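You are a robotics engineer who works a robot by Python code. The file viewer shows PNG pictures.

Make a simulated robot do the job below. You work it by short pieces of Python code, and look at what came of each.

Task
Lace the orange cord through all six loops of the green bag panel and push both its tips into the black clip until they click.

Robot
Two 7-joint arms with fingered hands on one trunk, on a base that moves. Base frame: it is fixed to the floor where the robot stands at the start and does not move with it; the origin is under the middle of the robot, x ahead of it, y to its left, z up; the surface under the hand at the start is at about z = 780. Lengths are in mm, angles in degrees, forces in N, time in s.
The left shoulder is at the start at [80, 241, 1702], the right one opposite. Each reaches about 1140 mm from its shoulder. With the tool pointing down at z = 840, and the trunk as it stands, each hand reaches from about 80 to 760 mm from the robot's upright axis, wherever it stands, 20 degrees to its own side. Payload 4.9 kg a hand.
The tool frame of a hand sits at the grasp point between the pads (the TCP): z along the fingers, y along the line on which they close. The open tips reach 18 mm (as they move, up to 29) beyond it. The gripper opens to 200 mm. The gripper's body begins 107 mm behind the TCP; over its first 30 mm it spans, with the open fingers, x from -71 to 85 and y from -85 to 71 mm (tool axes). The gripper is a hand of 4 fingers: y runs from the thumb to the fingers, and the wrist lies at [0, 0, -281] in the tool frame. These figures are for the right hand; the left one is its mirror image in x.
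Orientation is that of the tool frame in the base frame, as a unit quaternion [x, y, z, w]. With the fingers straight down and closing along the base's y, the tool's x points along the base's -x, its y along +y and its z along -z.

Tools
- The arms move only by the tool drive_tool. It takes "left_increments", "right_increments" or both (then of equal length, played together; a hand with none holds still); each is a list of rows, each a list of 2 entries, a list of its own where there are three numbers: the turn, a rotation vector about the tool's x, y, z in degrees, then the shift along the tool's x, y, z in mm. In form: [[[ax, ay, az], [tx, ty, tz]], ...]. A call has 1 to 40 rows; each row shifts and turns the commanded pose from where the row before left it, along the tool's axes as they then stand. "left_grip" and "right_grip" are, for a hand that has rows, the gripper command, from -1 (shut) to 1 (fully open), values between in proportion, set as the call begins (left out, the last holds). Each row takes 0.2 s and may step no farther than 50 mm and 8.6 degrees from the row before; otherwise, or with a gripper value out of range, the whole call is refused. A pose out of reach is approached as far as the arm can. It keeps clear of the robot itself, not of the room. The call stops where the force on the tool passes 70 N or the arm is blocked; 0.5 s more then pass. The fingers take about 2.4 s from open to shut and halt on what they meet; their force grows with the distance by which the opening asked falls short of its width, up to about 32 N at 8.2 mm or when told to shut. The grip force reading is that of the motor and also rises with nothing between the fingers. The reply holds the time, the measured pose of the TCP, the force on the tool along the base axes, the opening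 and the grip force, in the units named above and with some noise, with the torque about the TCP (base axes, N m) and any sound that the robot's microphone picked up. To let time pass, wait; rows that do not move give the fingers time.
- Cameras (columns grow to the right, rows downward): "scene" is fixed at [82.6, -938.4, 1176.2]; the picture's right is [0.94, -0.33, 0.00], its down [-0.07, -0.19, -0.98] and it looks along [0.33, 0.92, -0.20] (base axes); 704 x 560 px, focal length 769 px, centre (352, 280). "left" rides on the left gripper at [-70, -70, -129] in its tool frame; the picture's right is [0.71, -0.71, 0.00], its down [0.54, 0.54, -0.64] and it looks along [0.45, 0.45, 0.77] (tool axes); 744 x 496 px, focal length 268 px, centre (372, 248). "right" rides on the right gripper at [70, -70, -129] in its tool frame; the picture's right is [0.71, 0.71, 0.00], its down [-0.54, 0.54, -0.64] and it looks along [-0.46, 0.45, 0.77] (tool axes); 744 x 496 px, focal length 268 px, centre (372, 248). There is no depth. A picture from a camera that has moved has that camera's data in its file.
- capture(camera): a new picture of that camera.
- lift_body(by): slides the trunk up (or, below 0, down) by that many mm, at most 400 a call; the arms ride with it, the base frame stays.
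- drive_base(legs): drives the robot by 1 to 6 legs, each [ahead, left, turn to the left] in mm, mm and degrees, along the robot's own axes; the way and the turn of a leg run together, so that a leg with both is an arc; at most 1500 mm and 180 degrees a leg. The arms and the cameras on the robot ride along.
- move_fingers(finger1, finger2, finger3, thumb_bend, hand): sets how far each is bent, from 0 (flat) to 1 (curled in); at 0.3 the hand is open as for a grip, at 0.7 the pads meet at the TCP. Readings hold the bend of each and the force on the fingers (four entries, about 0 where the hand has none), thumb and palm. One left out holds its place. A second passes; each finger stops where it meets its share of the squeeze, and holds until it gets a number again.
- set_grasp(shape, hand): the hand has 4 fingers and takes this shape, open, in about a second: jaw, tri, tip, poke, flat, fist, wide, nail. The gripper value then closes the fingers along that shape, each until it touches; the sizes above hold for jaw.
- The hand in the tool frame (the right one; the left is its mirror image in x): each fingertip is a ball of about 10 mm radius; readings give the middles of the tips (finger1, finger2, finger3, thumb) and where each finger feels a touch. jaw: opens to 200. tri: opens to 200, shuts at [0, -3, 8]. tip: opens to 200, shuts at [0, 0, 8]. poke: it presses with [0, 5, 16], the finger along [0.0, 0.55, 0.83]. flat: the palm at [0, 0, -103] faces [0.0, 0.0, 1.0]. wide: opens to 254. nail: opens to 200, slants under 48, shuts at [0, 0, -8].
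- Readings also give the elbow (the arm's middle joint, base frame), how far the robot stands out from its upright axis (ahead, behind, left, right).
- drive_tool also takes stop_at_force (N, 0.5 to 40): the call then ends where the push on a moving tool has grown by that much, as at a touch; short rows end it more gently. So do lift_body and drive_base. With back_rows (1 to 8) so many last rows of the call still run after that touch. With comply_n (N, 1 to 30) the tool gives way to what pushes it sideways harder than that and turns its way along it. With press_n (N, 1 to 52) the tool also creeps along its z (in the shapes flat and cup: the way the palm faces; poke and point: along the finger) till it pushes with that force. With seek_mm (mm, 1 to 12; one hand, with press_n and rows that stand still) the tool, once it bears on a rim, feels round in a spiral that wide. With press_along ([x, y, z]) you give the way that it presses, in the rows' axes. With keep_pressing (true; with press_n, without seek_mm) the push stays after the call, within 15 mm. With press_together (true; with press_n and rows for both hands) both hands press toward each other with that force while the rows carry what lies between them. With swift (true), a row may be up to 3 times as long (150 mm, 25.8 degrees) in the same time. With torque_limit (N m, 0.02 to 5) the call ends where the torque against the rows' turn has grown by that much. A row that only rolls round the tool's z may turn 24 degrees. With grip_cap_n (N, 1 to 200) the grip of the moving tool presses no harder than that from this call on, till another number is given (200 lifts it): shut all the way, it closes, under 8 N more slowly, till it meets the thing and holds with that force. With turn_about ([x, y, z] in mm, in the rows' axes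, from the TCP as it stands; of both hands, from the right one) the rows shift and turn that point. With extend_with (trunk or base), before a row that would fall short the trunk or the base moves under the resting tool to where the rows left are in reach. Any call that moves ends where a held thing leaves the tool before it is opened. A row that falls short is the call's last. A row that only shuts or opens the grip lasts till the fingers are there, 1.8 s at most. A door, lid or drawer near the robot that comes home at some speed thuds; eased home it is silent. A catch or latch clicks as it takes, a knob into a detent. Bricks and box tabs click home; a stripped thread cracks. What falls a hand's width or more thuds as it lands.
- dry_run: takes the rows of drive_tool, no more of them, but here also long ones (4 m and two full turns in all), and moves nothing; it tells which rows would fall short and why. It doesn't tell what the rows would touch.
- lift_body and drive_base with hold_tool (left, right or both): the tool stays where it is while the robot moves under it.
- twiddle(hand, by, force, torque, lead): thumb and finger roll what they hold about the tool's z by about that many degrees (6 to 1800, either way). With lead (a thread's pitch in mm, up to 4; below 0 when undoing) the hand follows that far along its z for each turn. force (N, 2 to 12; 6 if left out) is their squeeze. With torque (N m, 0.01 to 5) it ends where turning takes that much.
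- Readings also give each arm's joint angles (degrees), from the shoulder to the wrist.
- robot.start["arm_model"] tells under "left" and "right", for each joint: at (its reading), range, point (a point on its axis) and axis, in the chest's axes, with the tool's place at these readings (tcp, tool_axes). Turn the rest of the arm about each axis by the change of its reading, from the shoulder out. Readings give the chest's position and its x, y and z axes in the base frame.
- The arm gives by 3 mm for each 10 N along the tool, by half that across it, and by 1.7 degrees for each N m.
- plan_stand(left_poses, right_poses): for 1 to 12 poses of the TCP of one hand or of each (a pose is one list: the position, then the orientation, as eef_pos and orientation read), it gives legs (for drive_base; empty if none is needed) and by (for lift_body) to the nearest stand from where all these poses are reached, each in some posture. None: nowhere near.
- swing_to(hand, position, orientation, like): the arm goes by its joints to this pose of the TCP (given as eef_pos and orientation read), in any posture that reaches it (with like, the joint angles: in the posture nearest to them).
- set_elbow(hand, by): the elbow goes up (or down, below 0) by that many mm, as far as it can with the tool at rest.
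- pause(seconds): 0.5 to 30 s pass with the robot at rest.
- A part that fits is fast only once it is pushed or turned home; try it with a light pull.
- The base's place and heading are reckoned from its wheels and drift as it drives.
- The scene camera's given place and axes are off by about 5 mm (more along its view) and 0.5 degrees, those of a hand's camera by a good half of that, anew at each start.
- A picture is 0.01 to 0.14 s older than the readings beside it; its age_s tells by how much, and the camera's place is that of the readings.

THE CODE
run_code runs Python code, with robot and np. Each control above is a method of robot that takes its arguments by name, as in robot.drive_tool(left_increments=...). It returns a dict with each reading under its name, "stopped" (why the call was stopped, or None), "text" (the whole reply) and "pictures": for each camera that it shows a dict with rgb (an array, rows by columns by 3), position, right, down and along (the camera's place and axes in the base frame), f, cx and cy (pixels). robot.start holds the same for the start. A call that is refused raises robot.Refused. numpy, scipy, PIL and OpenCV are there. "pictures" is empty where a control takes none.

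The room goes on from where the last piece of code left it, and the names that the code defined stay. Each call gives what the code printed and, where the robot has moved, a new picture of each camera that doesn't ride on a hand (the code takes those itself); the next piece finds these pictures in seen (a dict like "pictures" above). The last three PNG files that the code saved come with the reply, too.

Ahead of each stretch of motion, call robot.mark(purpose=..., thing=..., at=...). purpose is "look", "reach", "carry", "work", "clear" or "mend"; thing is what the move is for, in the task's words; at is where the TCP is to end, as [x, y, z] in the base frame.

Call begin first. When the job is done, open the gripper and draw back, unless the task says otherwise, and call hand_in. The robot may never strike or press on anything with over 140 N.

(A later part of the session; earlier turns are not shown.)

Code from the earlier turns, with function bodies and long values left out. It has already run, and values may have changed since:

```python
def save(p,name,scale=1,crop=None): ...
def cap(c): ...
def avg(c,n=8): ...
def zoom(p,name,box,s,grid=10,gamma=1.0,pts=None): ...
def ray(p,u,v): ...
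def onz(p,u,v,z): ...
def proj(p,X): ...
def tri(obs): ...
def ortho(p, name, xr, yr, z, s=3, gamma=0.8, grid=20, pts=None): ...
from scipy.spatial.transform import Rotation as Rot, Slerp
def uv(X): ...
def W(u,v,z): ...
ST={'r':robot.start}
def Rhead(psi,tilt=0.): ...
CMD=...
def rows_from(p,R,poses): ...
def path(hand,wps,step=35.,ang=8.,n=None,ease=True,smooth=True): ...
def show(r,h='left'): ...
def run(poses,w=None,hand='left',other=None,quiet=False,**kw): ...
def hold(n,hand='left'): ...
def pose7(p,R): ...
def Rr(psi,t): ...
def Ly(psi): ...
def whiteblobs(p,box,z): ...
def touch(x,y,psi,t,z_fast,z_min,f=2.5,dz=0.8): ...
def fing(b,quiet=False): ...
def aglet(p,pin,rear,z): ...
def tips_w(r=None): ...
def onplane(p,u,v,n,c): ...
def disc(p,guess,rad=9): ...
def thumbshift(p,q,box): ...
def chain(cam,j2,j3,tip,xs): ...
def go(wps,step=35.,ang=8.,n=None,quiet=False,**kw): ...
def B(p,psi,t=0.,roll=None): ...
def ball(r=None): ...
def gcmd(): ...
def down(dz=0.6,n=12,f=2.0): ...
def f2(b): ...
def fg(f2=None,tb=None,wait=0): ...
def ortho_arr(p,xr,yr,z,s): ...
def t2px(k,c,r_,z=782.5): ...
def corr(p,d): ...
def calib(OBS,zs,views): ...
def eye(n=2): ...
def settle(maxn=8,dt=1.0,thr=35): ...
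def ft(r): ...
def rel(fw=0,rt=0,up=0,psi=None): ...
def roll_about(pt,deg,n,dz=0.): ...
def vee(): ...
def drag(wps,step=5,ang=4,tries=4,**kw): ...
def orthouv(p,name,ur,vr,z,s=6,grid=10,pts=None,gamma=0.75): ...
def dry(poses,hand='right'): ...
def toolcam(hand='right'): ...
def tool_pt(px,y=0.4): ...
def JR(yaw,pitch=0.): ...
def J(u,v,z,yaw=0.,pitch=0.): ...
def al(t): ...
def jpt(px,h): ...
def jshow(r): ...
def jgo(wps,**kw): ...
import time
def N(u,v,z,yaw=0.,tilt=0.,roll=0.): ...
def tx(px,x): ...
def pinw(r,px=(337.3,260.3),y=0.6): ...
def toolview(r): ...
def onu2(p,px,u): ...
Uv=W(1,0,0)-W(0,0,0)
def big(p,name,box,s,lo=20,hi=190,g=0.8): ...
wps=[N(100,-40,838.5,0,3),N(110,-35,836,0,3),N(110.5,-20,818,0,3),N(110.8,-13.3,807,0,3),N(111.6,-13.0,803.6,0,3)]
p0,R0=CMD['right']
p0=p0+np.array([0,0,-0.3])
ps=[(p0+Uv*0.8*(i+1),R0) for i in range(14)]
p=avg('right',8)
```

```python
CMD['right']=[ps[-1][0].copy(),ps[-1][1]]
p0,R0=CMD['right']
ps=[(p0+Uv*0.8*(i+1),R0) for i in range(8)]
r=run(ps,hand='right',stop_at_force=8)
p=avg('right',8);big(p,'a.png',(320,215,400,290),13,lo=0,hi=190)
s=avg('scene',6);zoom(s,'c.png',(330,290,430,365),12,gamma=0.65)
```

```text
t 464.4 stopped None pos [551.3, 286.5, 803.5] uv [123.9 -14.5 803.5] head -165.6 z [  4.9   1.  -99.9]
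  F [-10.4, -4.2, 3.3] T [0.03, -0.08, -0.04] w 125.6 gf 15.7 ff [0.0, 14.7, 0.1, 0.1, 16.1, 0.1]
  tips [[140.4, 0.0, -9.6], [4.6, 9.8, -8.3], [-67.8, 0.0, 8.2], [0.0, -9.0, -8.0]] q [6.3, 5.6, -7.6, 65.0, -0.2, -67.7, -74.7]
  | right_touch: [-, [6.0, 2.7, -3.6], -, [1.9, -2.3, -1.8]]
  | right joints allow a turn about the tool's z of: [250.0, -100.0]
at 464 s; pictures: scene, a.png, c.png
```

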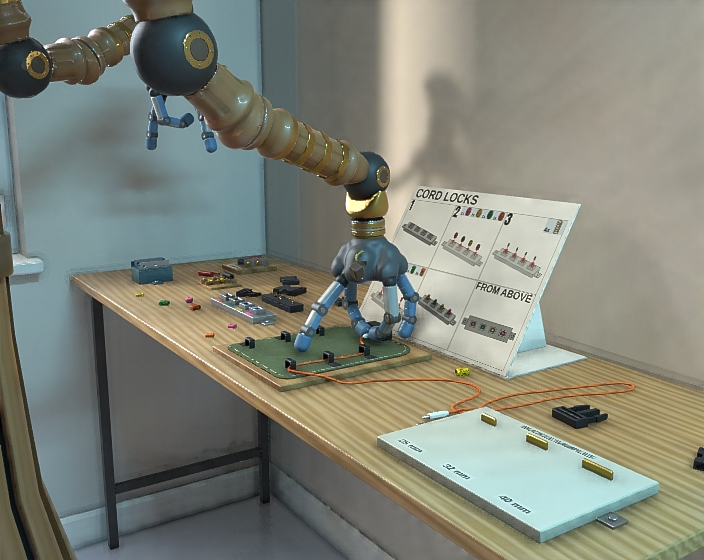

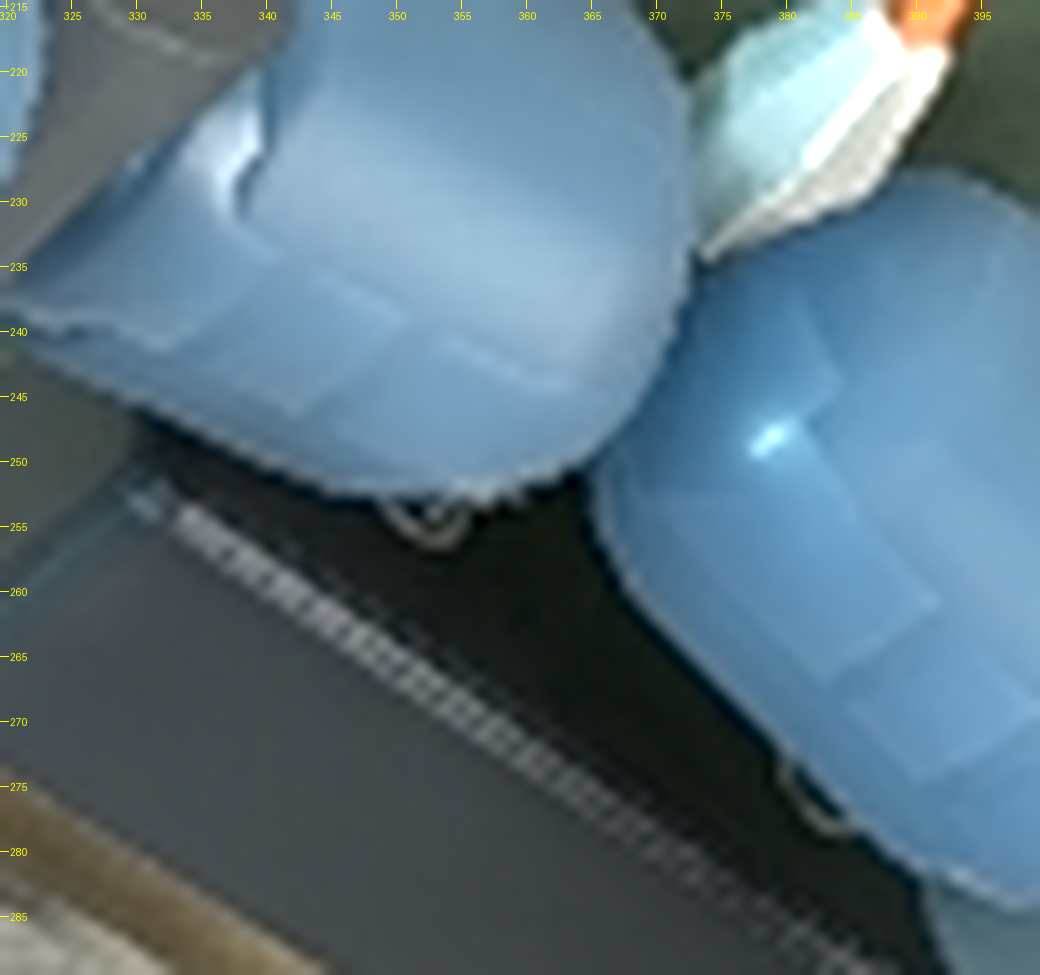

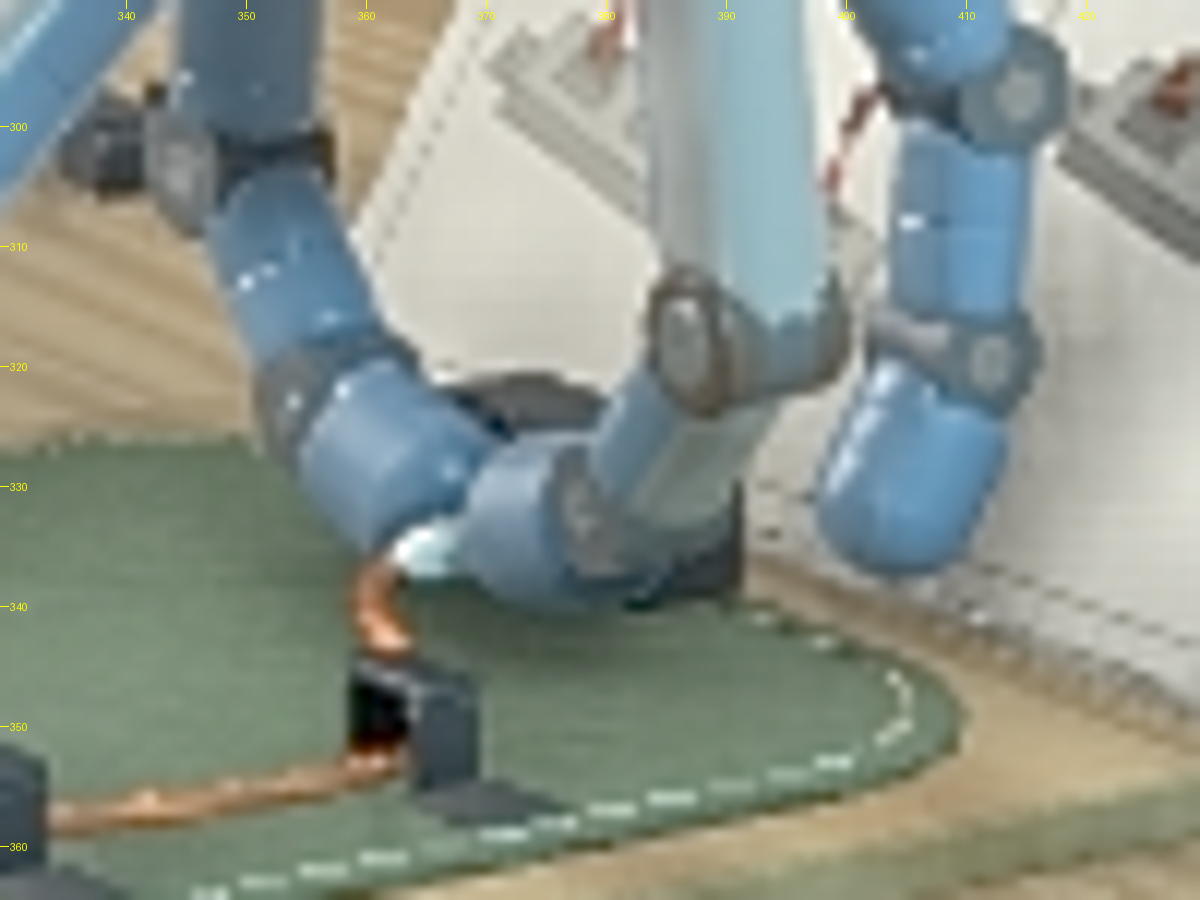

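```python
print([l for l in r['text'].split('\n') if not l.startswith('left_') and not l.startswith('right_')],list(r.keys())[-14:])
CMD['right']=[ps[-1][0].copy(),ps[-1][1]]
p0,R0=CMD['right'];Vv=W(0,1,0)-W(0,0,0)
ps=[(p0+(Uv*0.7+np.array([0,0,0.13])-Vv*0.05)*(i+1),R0) for i in range(7)]
r=run(ps,hand='right',stop_at_force=8)
print([l for l in r['text'].split('\n') if not l.startswith('left_') and not l.startswith('right_')])
p=avg('right',8);big(p,'a.png',(320,200,410,290),12,lo=0,hi=190)
```

```text
['time_s: 464.4', "right joints allow a turn about the tool's z of: [250.0, -100.0]", 'trunk travel left (down, up): [-721.0, 119.0]', 'robot x, y, heading: [-53.1, 238.3, 28.3]', 'stands out: [735.0, 300.0, 462.0, 326.0]', 'chest position: [-50.9, 238.7, 1701.9]', 'chest axes: [[0.8802, 0.4746, -0.002], [-0.4746, 0.8802, -0.0005], [0.0016, 0.0014, 1.0]]'] ['right_shape', 'right_bend', 'right_finger forces', 'right_fingertips', 'right_touch', 'right_joint angles', 'right_elbow', "right joints allow a turn about the tool's z of", 'trunk travel left (down, up)', 'robot x, y, heading', 'stands out', 'chest position', 'chest axes', 'pictures']
t 466.0 stopped None pos [555.2, 288.0, 804.4] uv [128.1 -14.  804.4] head -165.5 z [  5.3   1.1 -99.9]
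  F [-10.8, -2.1, 0.8] T [0.05, -0.12, 0.02] w 125.6 gf 13.8 ff [0.0, 13.1, 1.4, 0.0, 13.0, 0.1]
  tips [[140.4, 0.0, -9.6], [4.6, 9.8, -8.3], [-66.9, 0.3, 8.2], [0.0, -9.0, -8.0]] q [6.3, 6.0, -7.6, 64.7, -0.1, -67.7, -74.9]
  | right_touch: [-, [5.1, 3.1, -2.9], [-91.2, 0.0, -8.4], [1.7, -1.3, -2.3]]
  | right joints allow a turn about the tool's z of: [250.0, -100.0]
  | heard: snap
['time_s: 466.0', "right joints allow a turn about the tool's z of: [250.0, -100.0]", 'trunk travel left (down, up): [-721.0, 119.0]', 'robot x, y, heading: [-53.0, 238.4, 28.3]', 'stands out: [735.0, 300.0, 462.0, 326.0]', 'chest position: [-50.5, 239.0, 1701.9]', 'chest axes: [[0.8802, 0.4747, -0.0022], [-0.4747, 0.8802, -0.0005], [0.0017, 0.0015, 1.0]]', 'heard: snap']
at 466 s; pictures: scene, a.png
```

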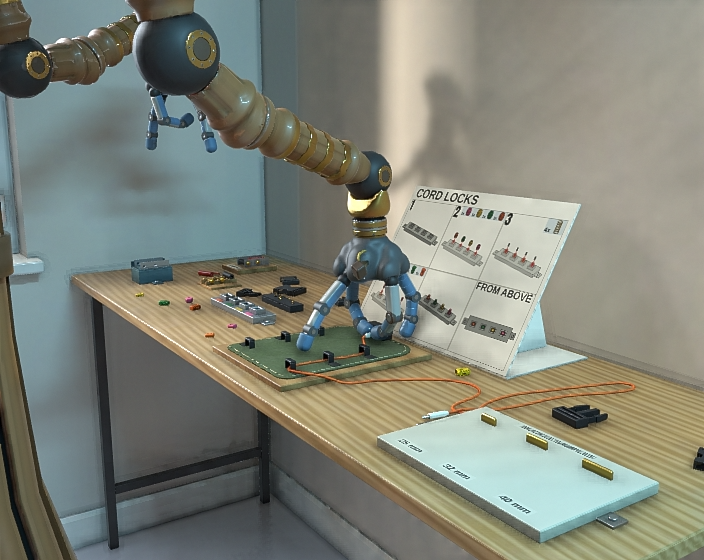

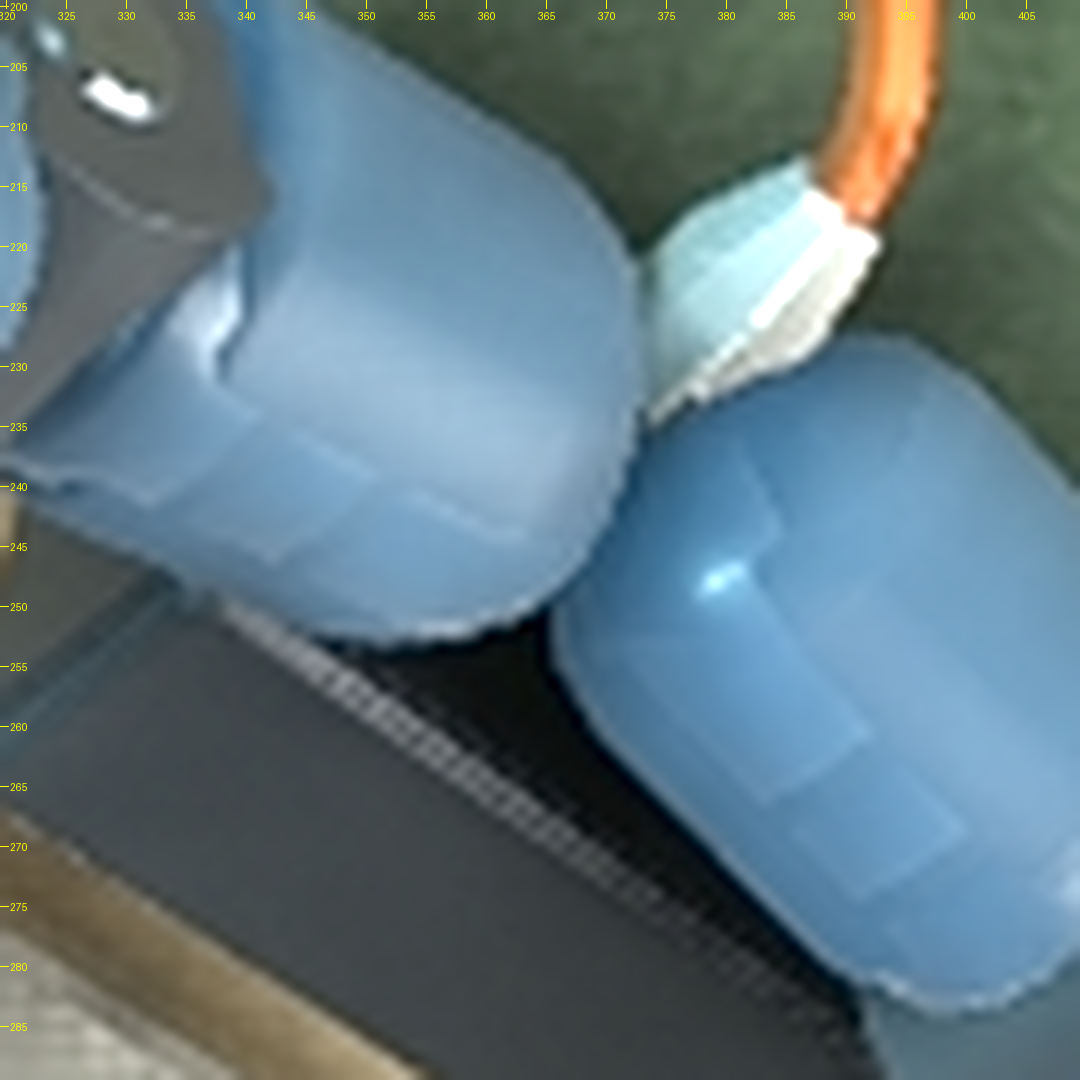

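```python
CMD['right']=[ps[-1][0].copy(),ps[-1][1]]
robot.mark(purpose='work',thing='first tip in the black clip (light pull)',at=W(119,-14,804).tolist())
p0,R0=CMD['right']
ps=[(p0-Uv*2.0*(i+1),R0) for i in range(8)];ps+=[ps[-1]]*2
r=run(ps,hand='right');print(r['right_mean force'])
p=avg('right',6);big(p,'a.png',(320,200,410,290),12,lo=0,hi=190)
```

```text
t 468.1 stopped None pos [546.6, 285.5, 806.0] uv [119.1 -14.4 806. ] head -165.4 z [  5.5   1.1 -99.8]
  F [5.6, 2.5, -1.1] T [-0.05, 0.03, -0.03] w 125.6 gf 10.5 ff [0.0, 10.6, 0.1, 0.0, 10.4, 0.0]
  tips [[140.4, 0.0, -9.6], [0.4, 11.2, -8.0], [-66.9, 0.3, 8.2], [-0.2, -7.9, -8.0]] q [6.3, 4.4, -7.5, 66.9, -0.3, -68.0, -74.8]
  | right_touch: [-, [-2.0, 4.3, -1.9], -, [-3.0, -2.3, -0.5]]
  | right joints allow a turn about the tool's z of: [240.0, -100.0]
[6.44, 1.8, -1.99]
at 468 s; pictures: scene, a.png
```

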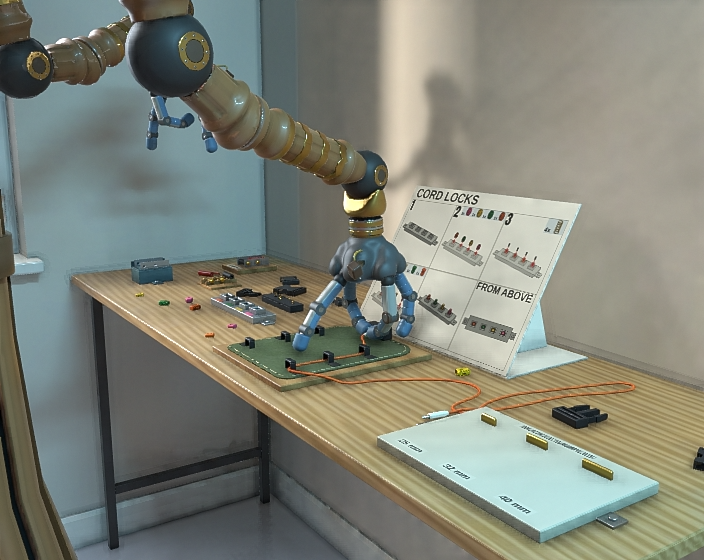

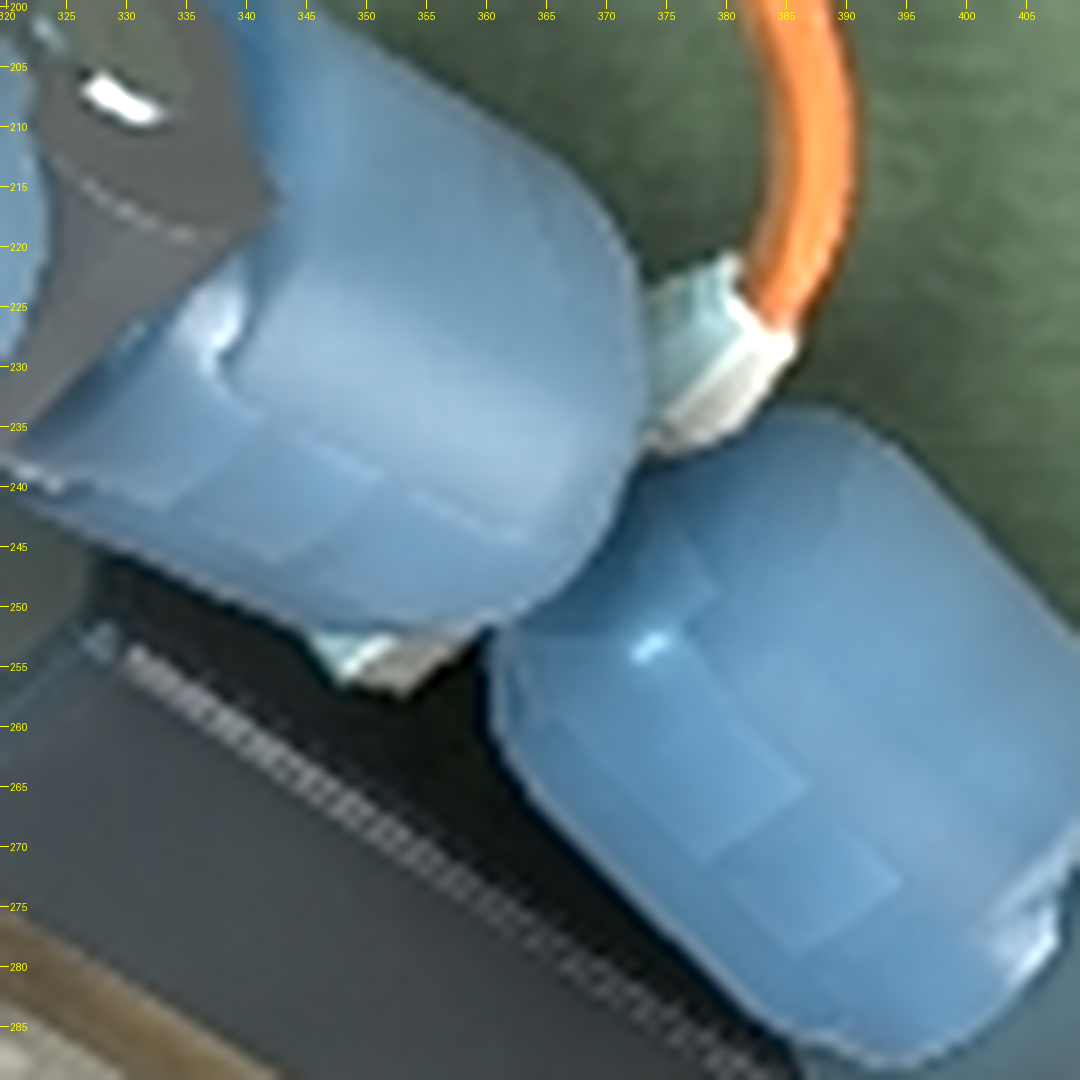

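```python
robot.mark(purpose='clear',thing='first tip of the orange cord',at=W(122,-14,806).tolist())
p0,R0=CMD['right']
r=run([(p0+Uv*2,R0),(p0+Uv*4,R0)],hand='right',grip_cap_n=4)
r=robot.move_fingers(finger2=0.55,thumb_bend=0.5,hand='right');ST['r']=r;ft(r);print(r['right_force'],r['right_eef_pos'],r.get('right_touch'))
p=avg('right',3);zoom(p,'a.png',(280,160,460,320),6,gamma=0.65)
```

```text
t 468.9 stopped None pos [548.4, 287.1, 804.9] uv [121.3 -13.2 804.9] head -165.4 z [  5.3   1.3 -99.9]
  F [-0.4, -0.6, 1.3] T [0.01, 0.0, 0.01] w 125.6 gf 5.0 ff [0.1, 5.5, 0.0, 0.1, 5.9, 0.0]
  tips [[140.4, 0.0, -9.6], [0.4, 11.2, -8.0], [-66.9, 0.3, 8.2], [0.0, -8.4, -8.3]] q [6.3, 4.8, -7.6, 66.3, -0.3, -67.9, -74.8]
  | right_touch: [-, [0.4, 4.0, -2.6], -, [1.2, -2.1, -1.5]]
  | right joints allow a turn about the tool's z of: [250.0, -100.0]
470.2 None fingers [0.0, 0.71, 0.47, 0.63] [[140.4, 0.0, -9.6], [-0.2, 17.8, -2.5], [-66.9, 0.3, 8.2], [-0.3, -14.9, -8.4]] [0.0, 0.1, 0.0, 0.0, 0.0, 0.1] 126.3
[-0.3, -0.8, 0.6] [548.8, 287.5, 804.4] None
at 470 s; pictures: scene, a.png
```

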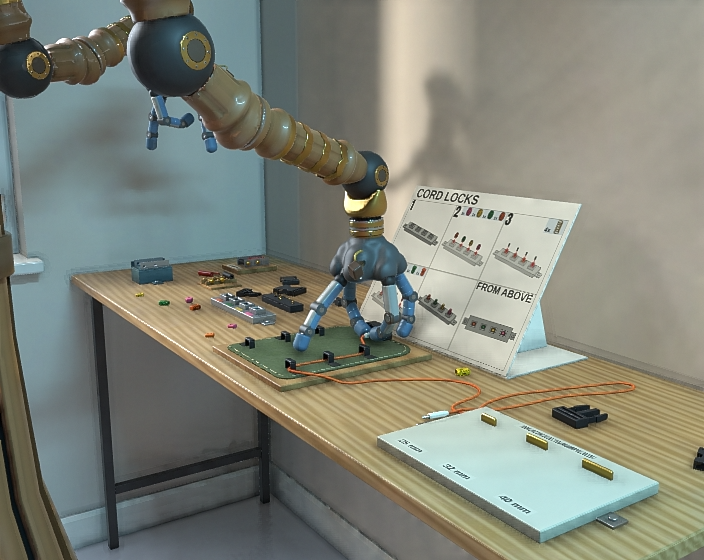

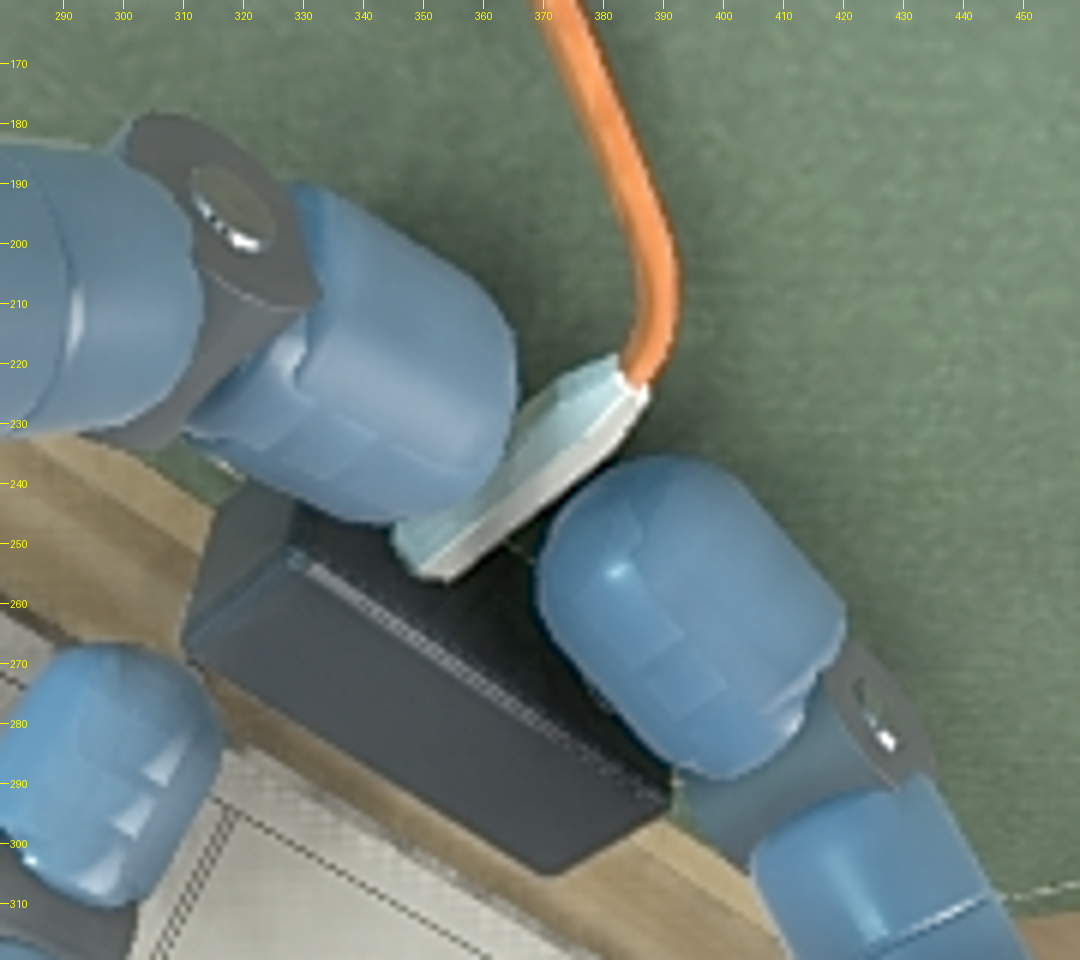

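```python
robot.mark(purpose='clear',thing='first tip of the orange cord',at=W(100,-45,878).tolist())
CMD['right'][0]=np.array(ST['r']['right_eef_pos'])*0+CMD['right'][0]
r=go([N(121,-14,835,0,3),N(115,-22,862,0,2),N(98,-50,880,0,0)],step=14,ang=5,quiet=True)
p=eye(2);save(p,'a.png',2)
robot.mark(purpose='reach',thing='second tip of the orange cord',at=[513,46,870])
def H(x,y,z,psi,tilt=0.,roll=0.):
    """normal nail pose in world coords: heading psi along tool +x; tilt>0 nose up; roll>0 right side up"""
    h=np.radians(psi);fw=np.array([np.cos(h),np.sin(h),0]);lat=np.array([-np.sin(h),np.cos(h),0])
    return (np.array([x,y,z],float),Rot.from_rotvec(-lat*np.radians(tilt))*Rot.from_rotvec(-fw*np.radians(roll))*Rhead(psi,0))
r=go([H(513,46,870,186,0,7)],step=22,ang=4,w=180,grip_cap_n=200)
p=eye(3);save(p,'b.png',2)
```

```text
ball [533.1 244.6 882.1] uv [ 96.  -50.7 882.1] bend [0.0, 0.6, 0.47, 0.58]
t 474.9 stopped None pos [512.5, 44.5, 871.5] uv [  26.9 -239.6  871.5] head -173.9 z [ -1.   12.1 -99.3]
  F [0.3, -0.2, -1.0] T [-0.02, -0.02, -0.02] w 179.7 gf 0.1 ff [0.0, 0.1, 0.1, 0.1, 0.0, 0.1]
  tips [[146.2, 0.2, -13.3], [0.3, 100.6, 8.3], [-146.1, 0.0, -13.2], [-0.4, -98.4, 8.8]] q [21.7, -7.7, 12.4, 88.9, 8.5, -82.6, -103.1]
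  | right joints allow a turn about the tool's z of: [280.0, -70.0]
  ball [512.5  44.5 871.5] uv [  26.9 -239.6  871.5] bend [0.0, 0.34, 0.0, 0.34]
at 475 s; pictures: scene, a.png, b.png
```

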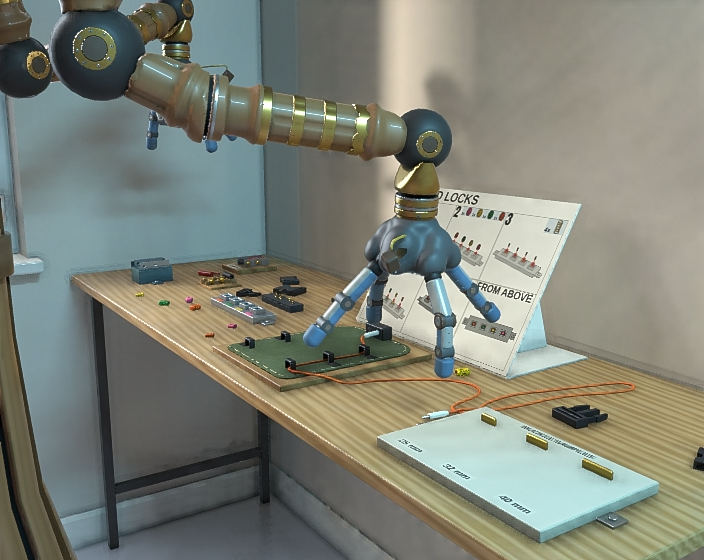

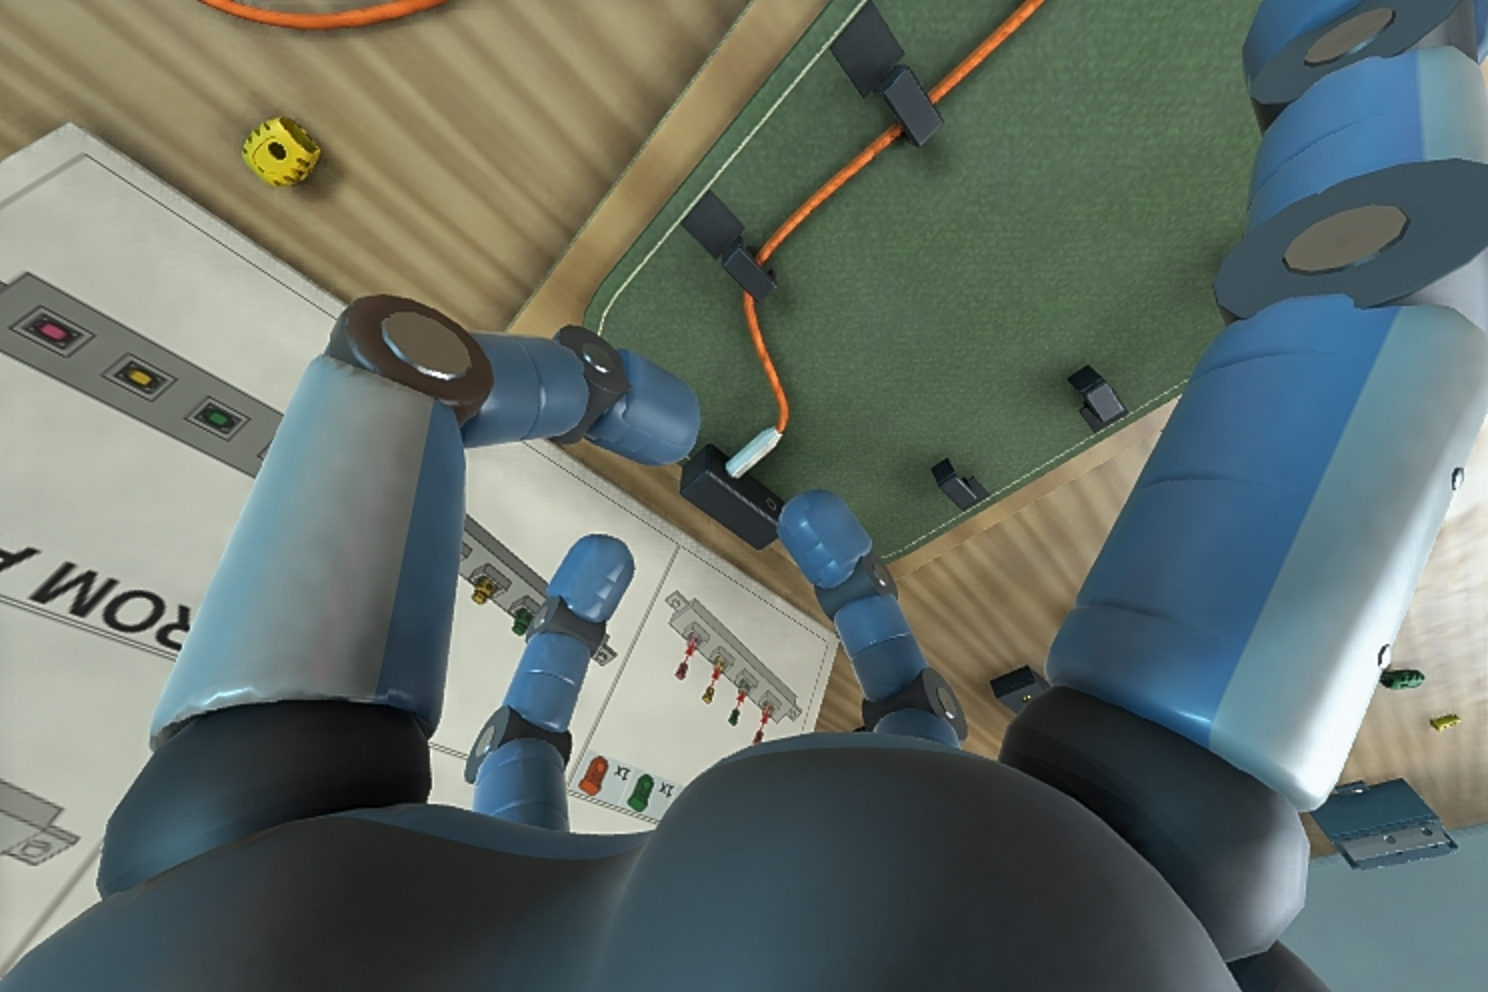

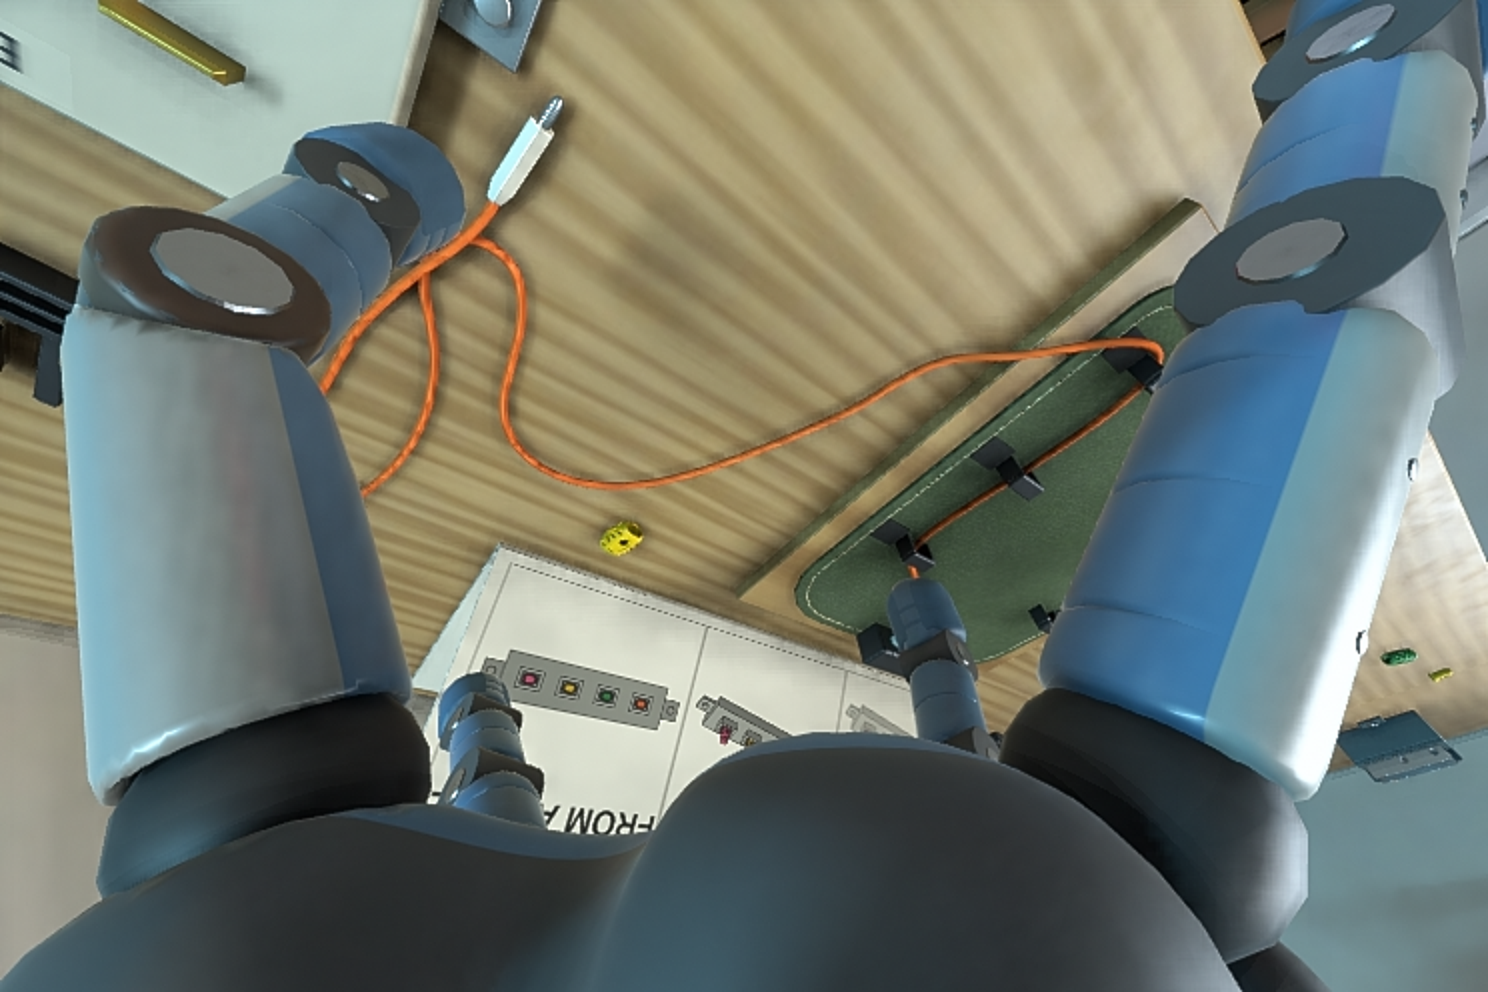

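```python
a,b=aglet(p,(279,48.5),(247.5,101.5),784)
print(tips_w())
ortho(p,'a.png',(460,680),(-110,130),784,s=4,grid=10,pts=[tips_w()[3]])
print(onz(p,219,2,795),onz(p,197.5,61,795),onz(p,258,35.5,782),onz(p,208,50,780))
```

```text
pin [498.9 -45.6 784. ] rear [538.3 -40.2 784. ] len 39.8 head 187.7 uv [  -8.4 -323.6  784. ] [  31.1 -328.1  784. ]
[[367.2  27.6 884.4]
 [501.5 144.8 875.5]
 [657.9  58.4 885. ]
 [523.2 -51.5 850.8]]
[504.2 -76.8 795. ] [536.6 -70.7 795. ] [503.8 -57.2 782. ] [533.2 -71.6 780. ]
at 475 s; pictures: a.png
```

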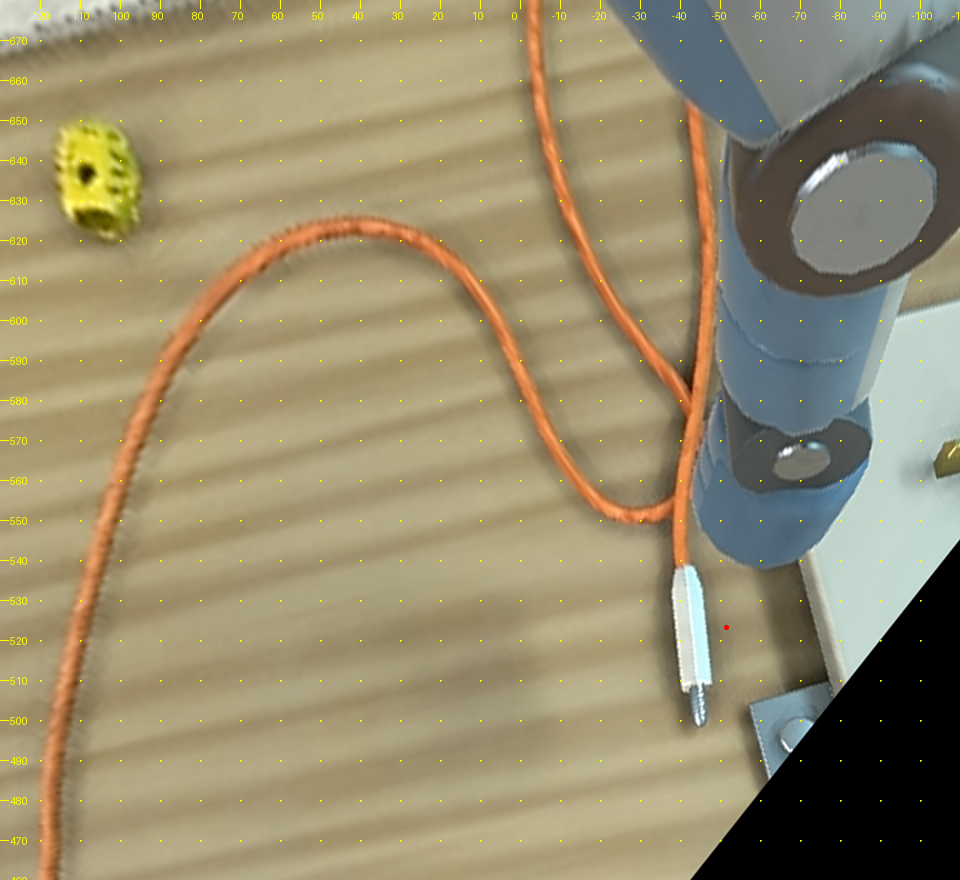

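```python
robot.mark(purpose='reach',thing='second tip of the orange cord',at=[515,38.5,812])
r=go([H(515,38.5,840,186,0,7),H(515,38.5,820,186,0,7)],step=14,ang=4,quiet=True)
p=eye(2);print(tips_w()[3]);a,b=None,None
ortho(p,'a.png',(480,600),(-100,20),784,s=7,grid=10,pts=[tips_w()[3]])
s=avg('scene',4);zoom(s,'c.png',(390,370,500,450),10,gamma=0.8)
```

```text
ball [514.4  36.9 820.7] uv [  26.9 -247.5  820.7] bend [0.0, 0.34, 0.0, 0.34]
[525.4 -59.1 800.2]
at 476 s; pictures: scene, a.png, c.png
```

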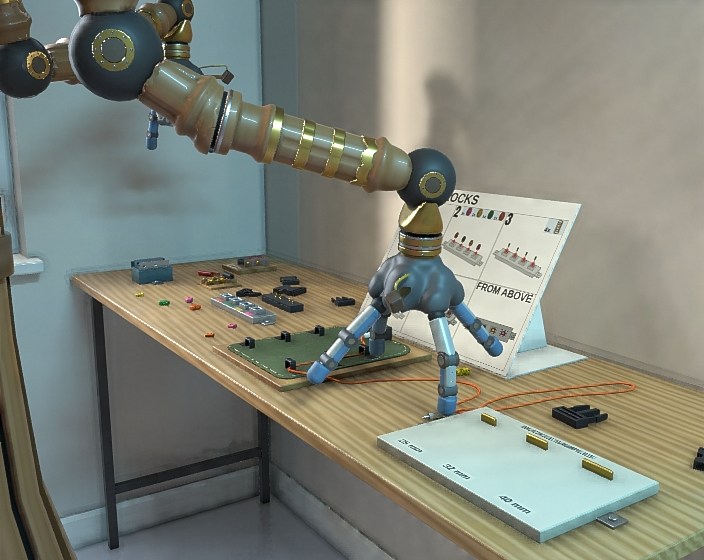

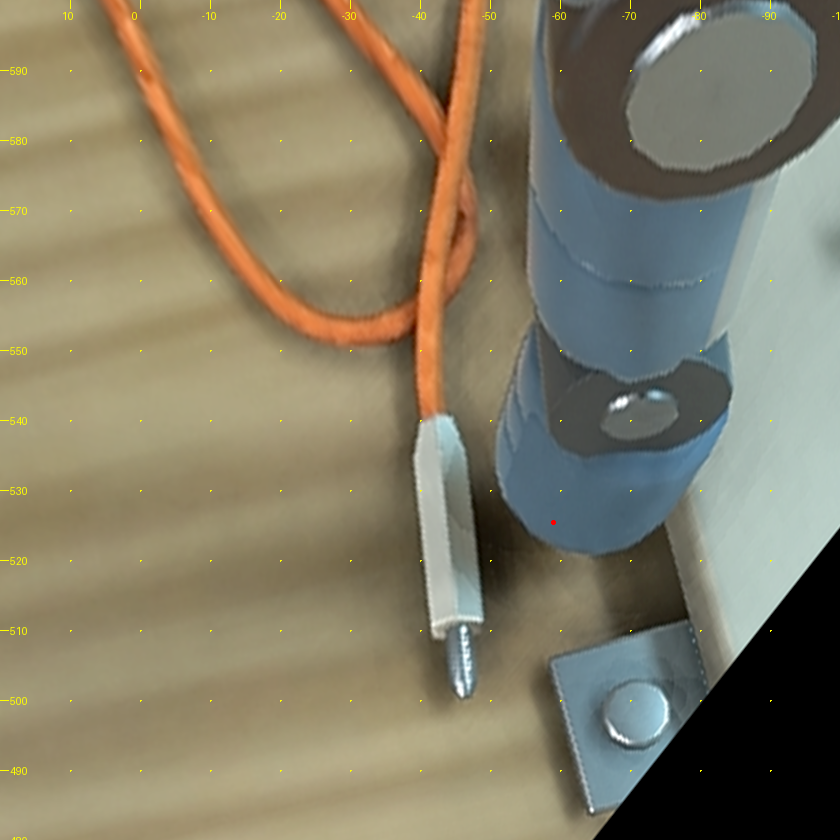

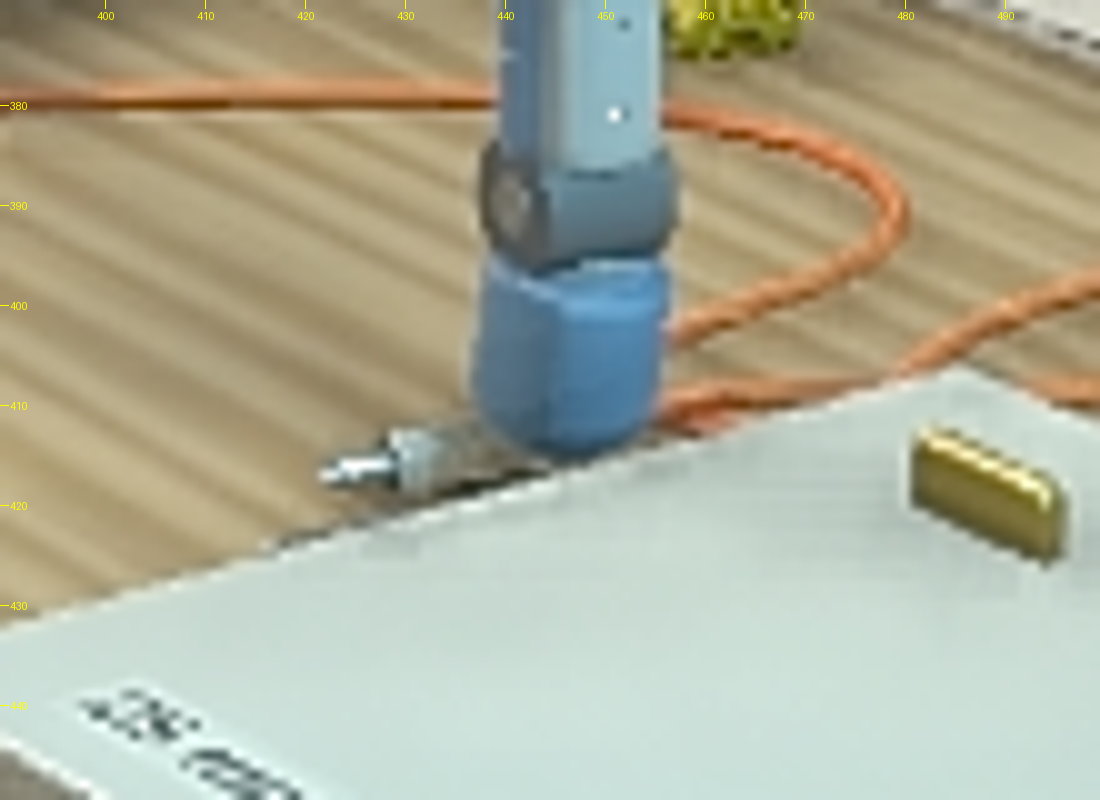

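```python
robot.mark(purpose='work',thing='second tip of the orange cord (slide it clear)',at=[518,83,811.5])
r=go([H(518,39.5,811.3,186,0,7)],step=3,stop_at_force=3,quiet=True);print(tips_w()[3],r['right_force'],r.get('right_touch'))
r=go([H(518,83,811.5,186,0,7)],step=6,quiet=True);print(tips_w()[3],r['right_force'],r.get('right_touch'))
time.sleep(0.4)
p=eye(2)
ortho(p,'a.png',(470,620),(-90,60),784,s=6,grid=10,pts=[tips_w()[3]])
```

```text
ball [518.3  39.2 812. ] uv [  31.3 -246.2  812. ] bend [0.0, 0.34, 0.0, 0.34]
[529.3 -56.8 791.5] [-0.3, 0.2, -0.4] None
  ball [516.8  83.  811. ] uv [  40.6 -203.4  811. ] bend [0.0, 0.34, 0.0, 0.34]
[528.5 -14.4 791.5] [-1.7, 0.0, 0.4] None
at 481 s; pictures: scene, a.png
```

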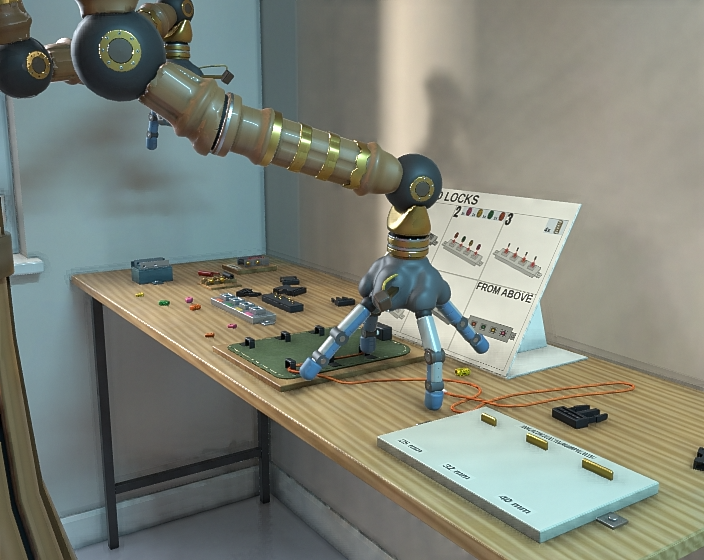

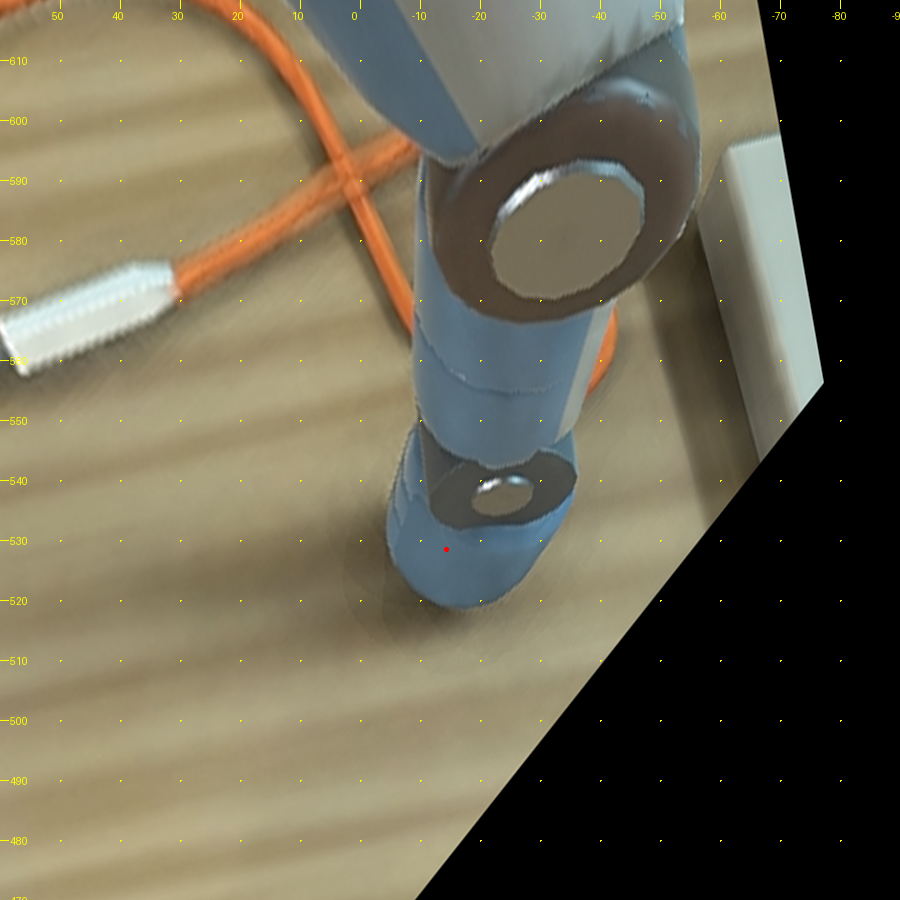

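```python
p=eye(1);time.sleep(0.7);p2=eye(2);save(p2,'b.png',2)
ortho(p,'a.png',(480,700),(-70,150),784,s=4,grid=10,pts=[tips_w()[3]])
ortho(p2,'c.png',(480,700),(-70,150),784,s=4,grid=10,pts=[tips_w()[3]])
```

```text
at 483 s; pictures: b.png, a.png, c.png
```

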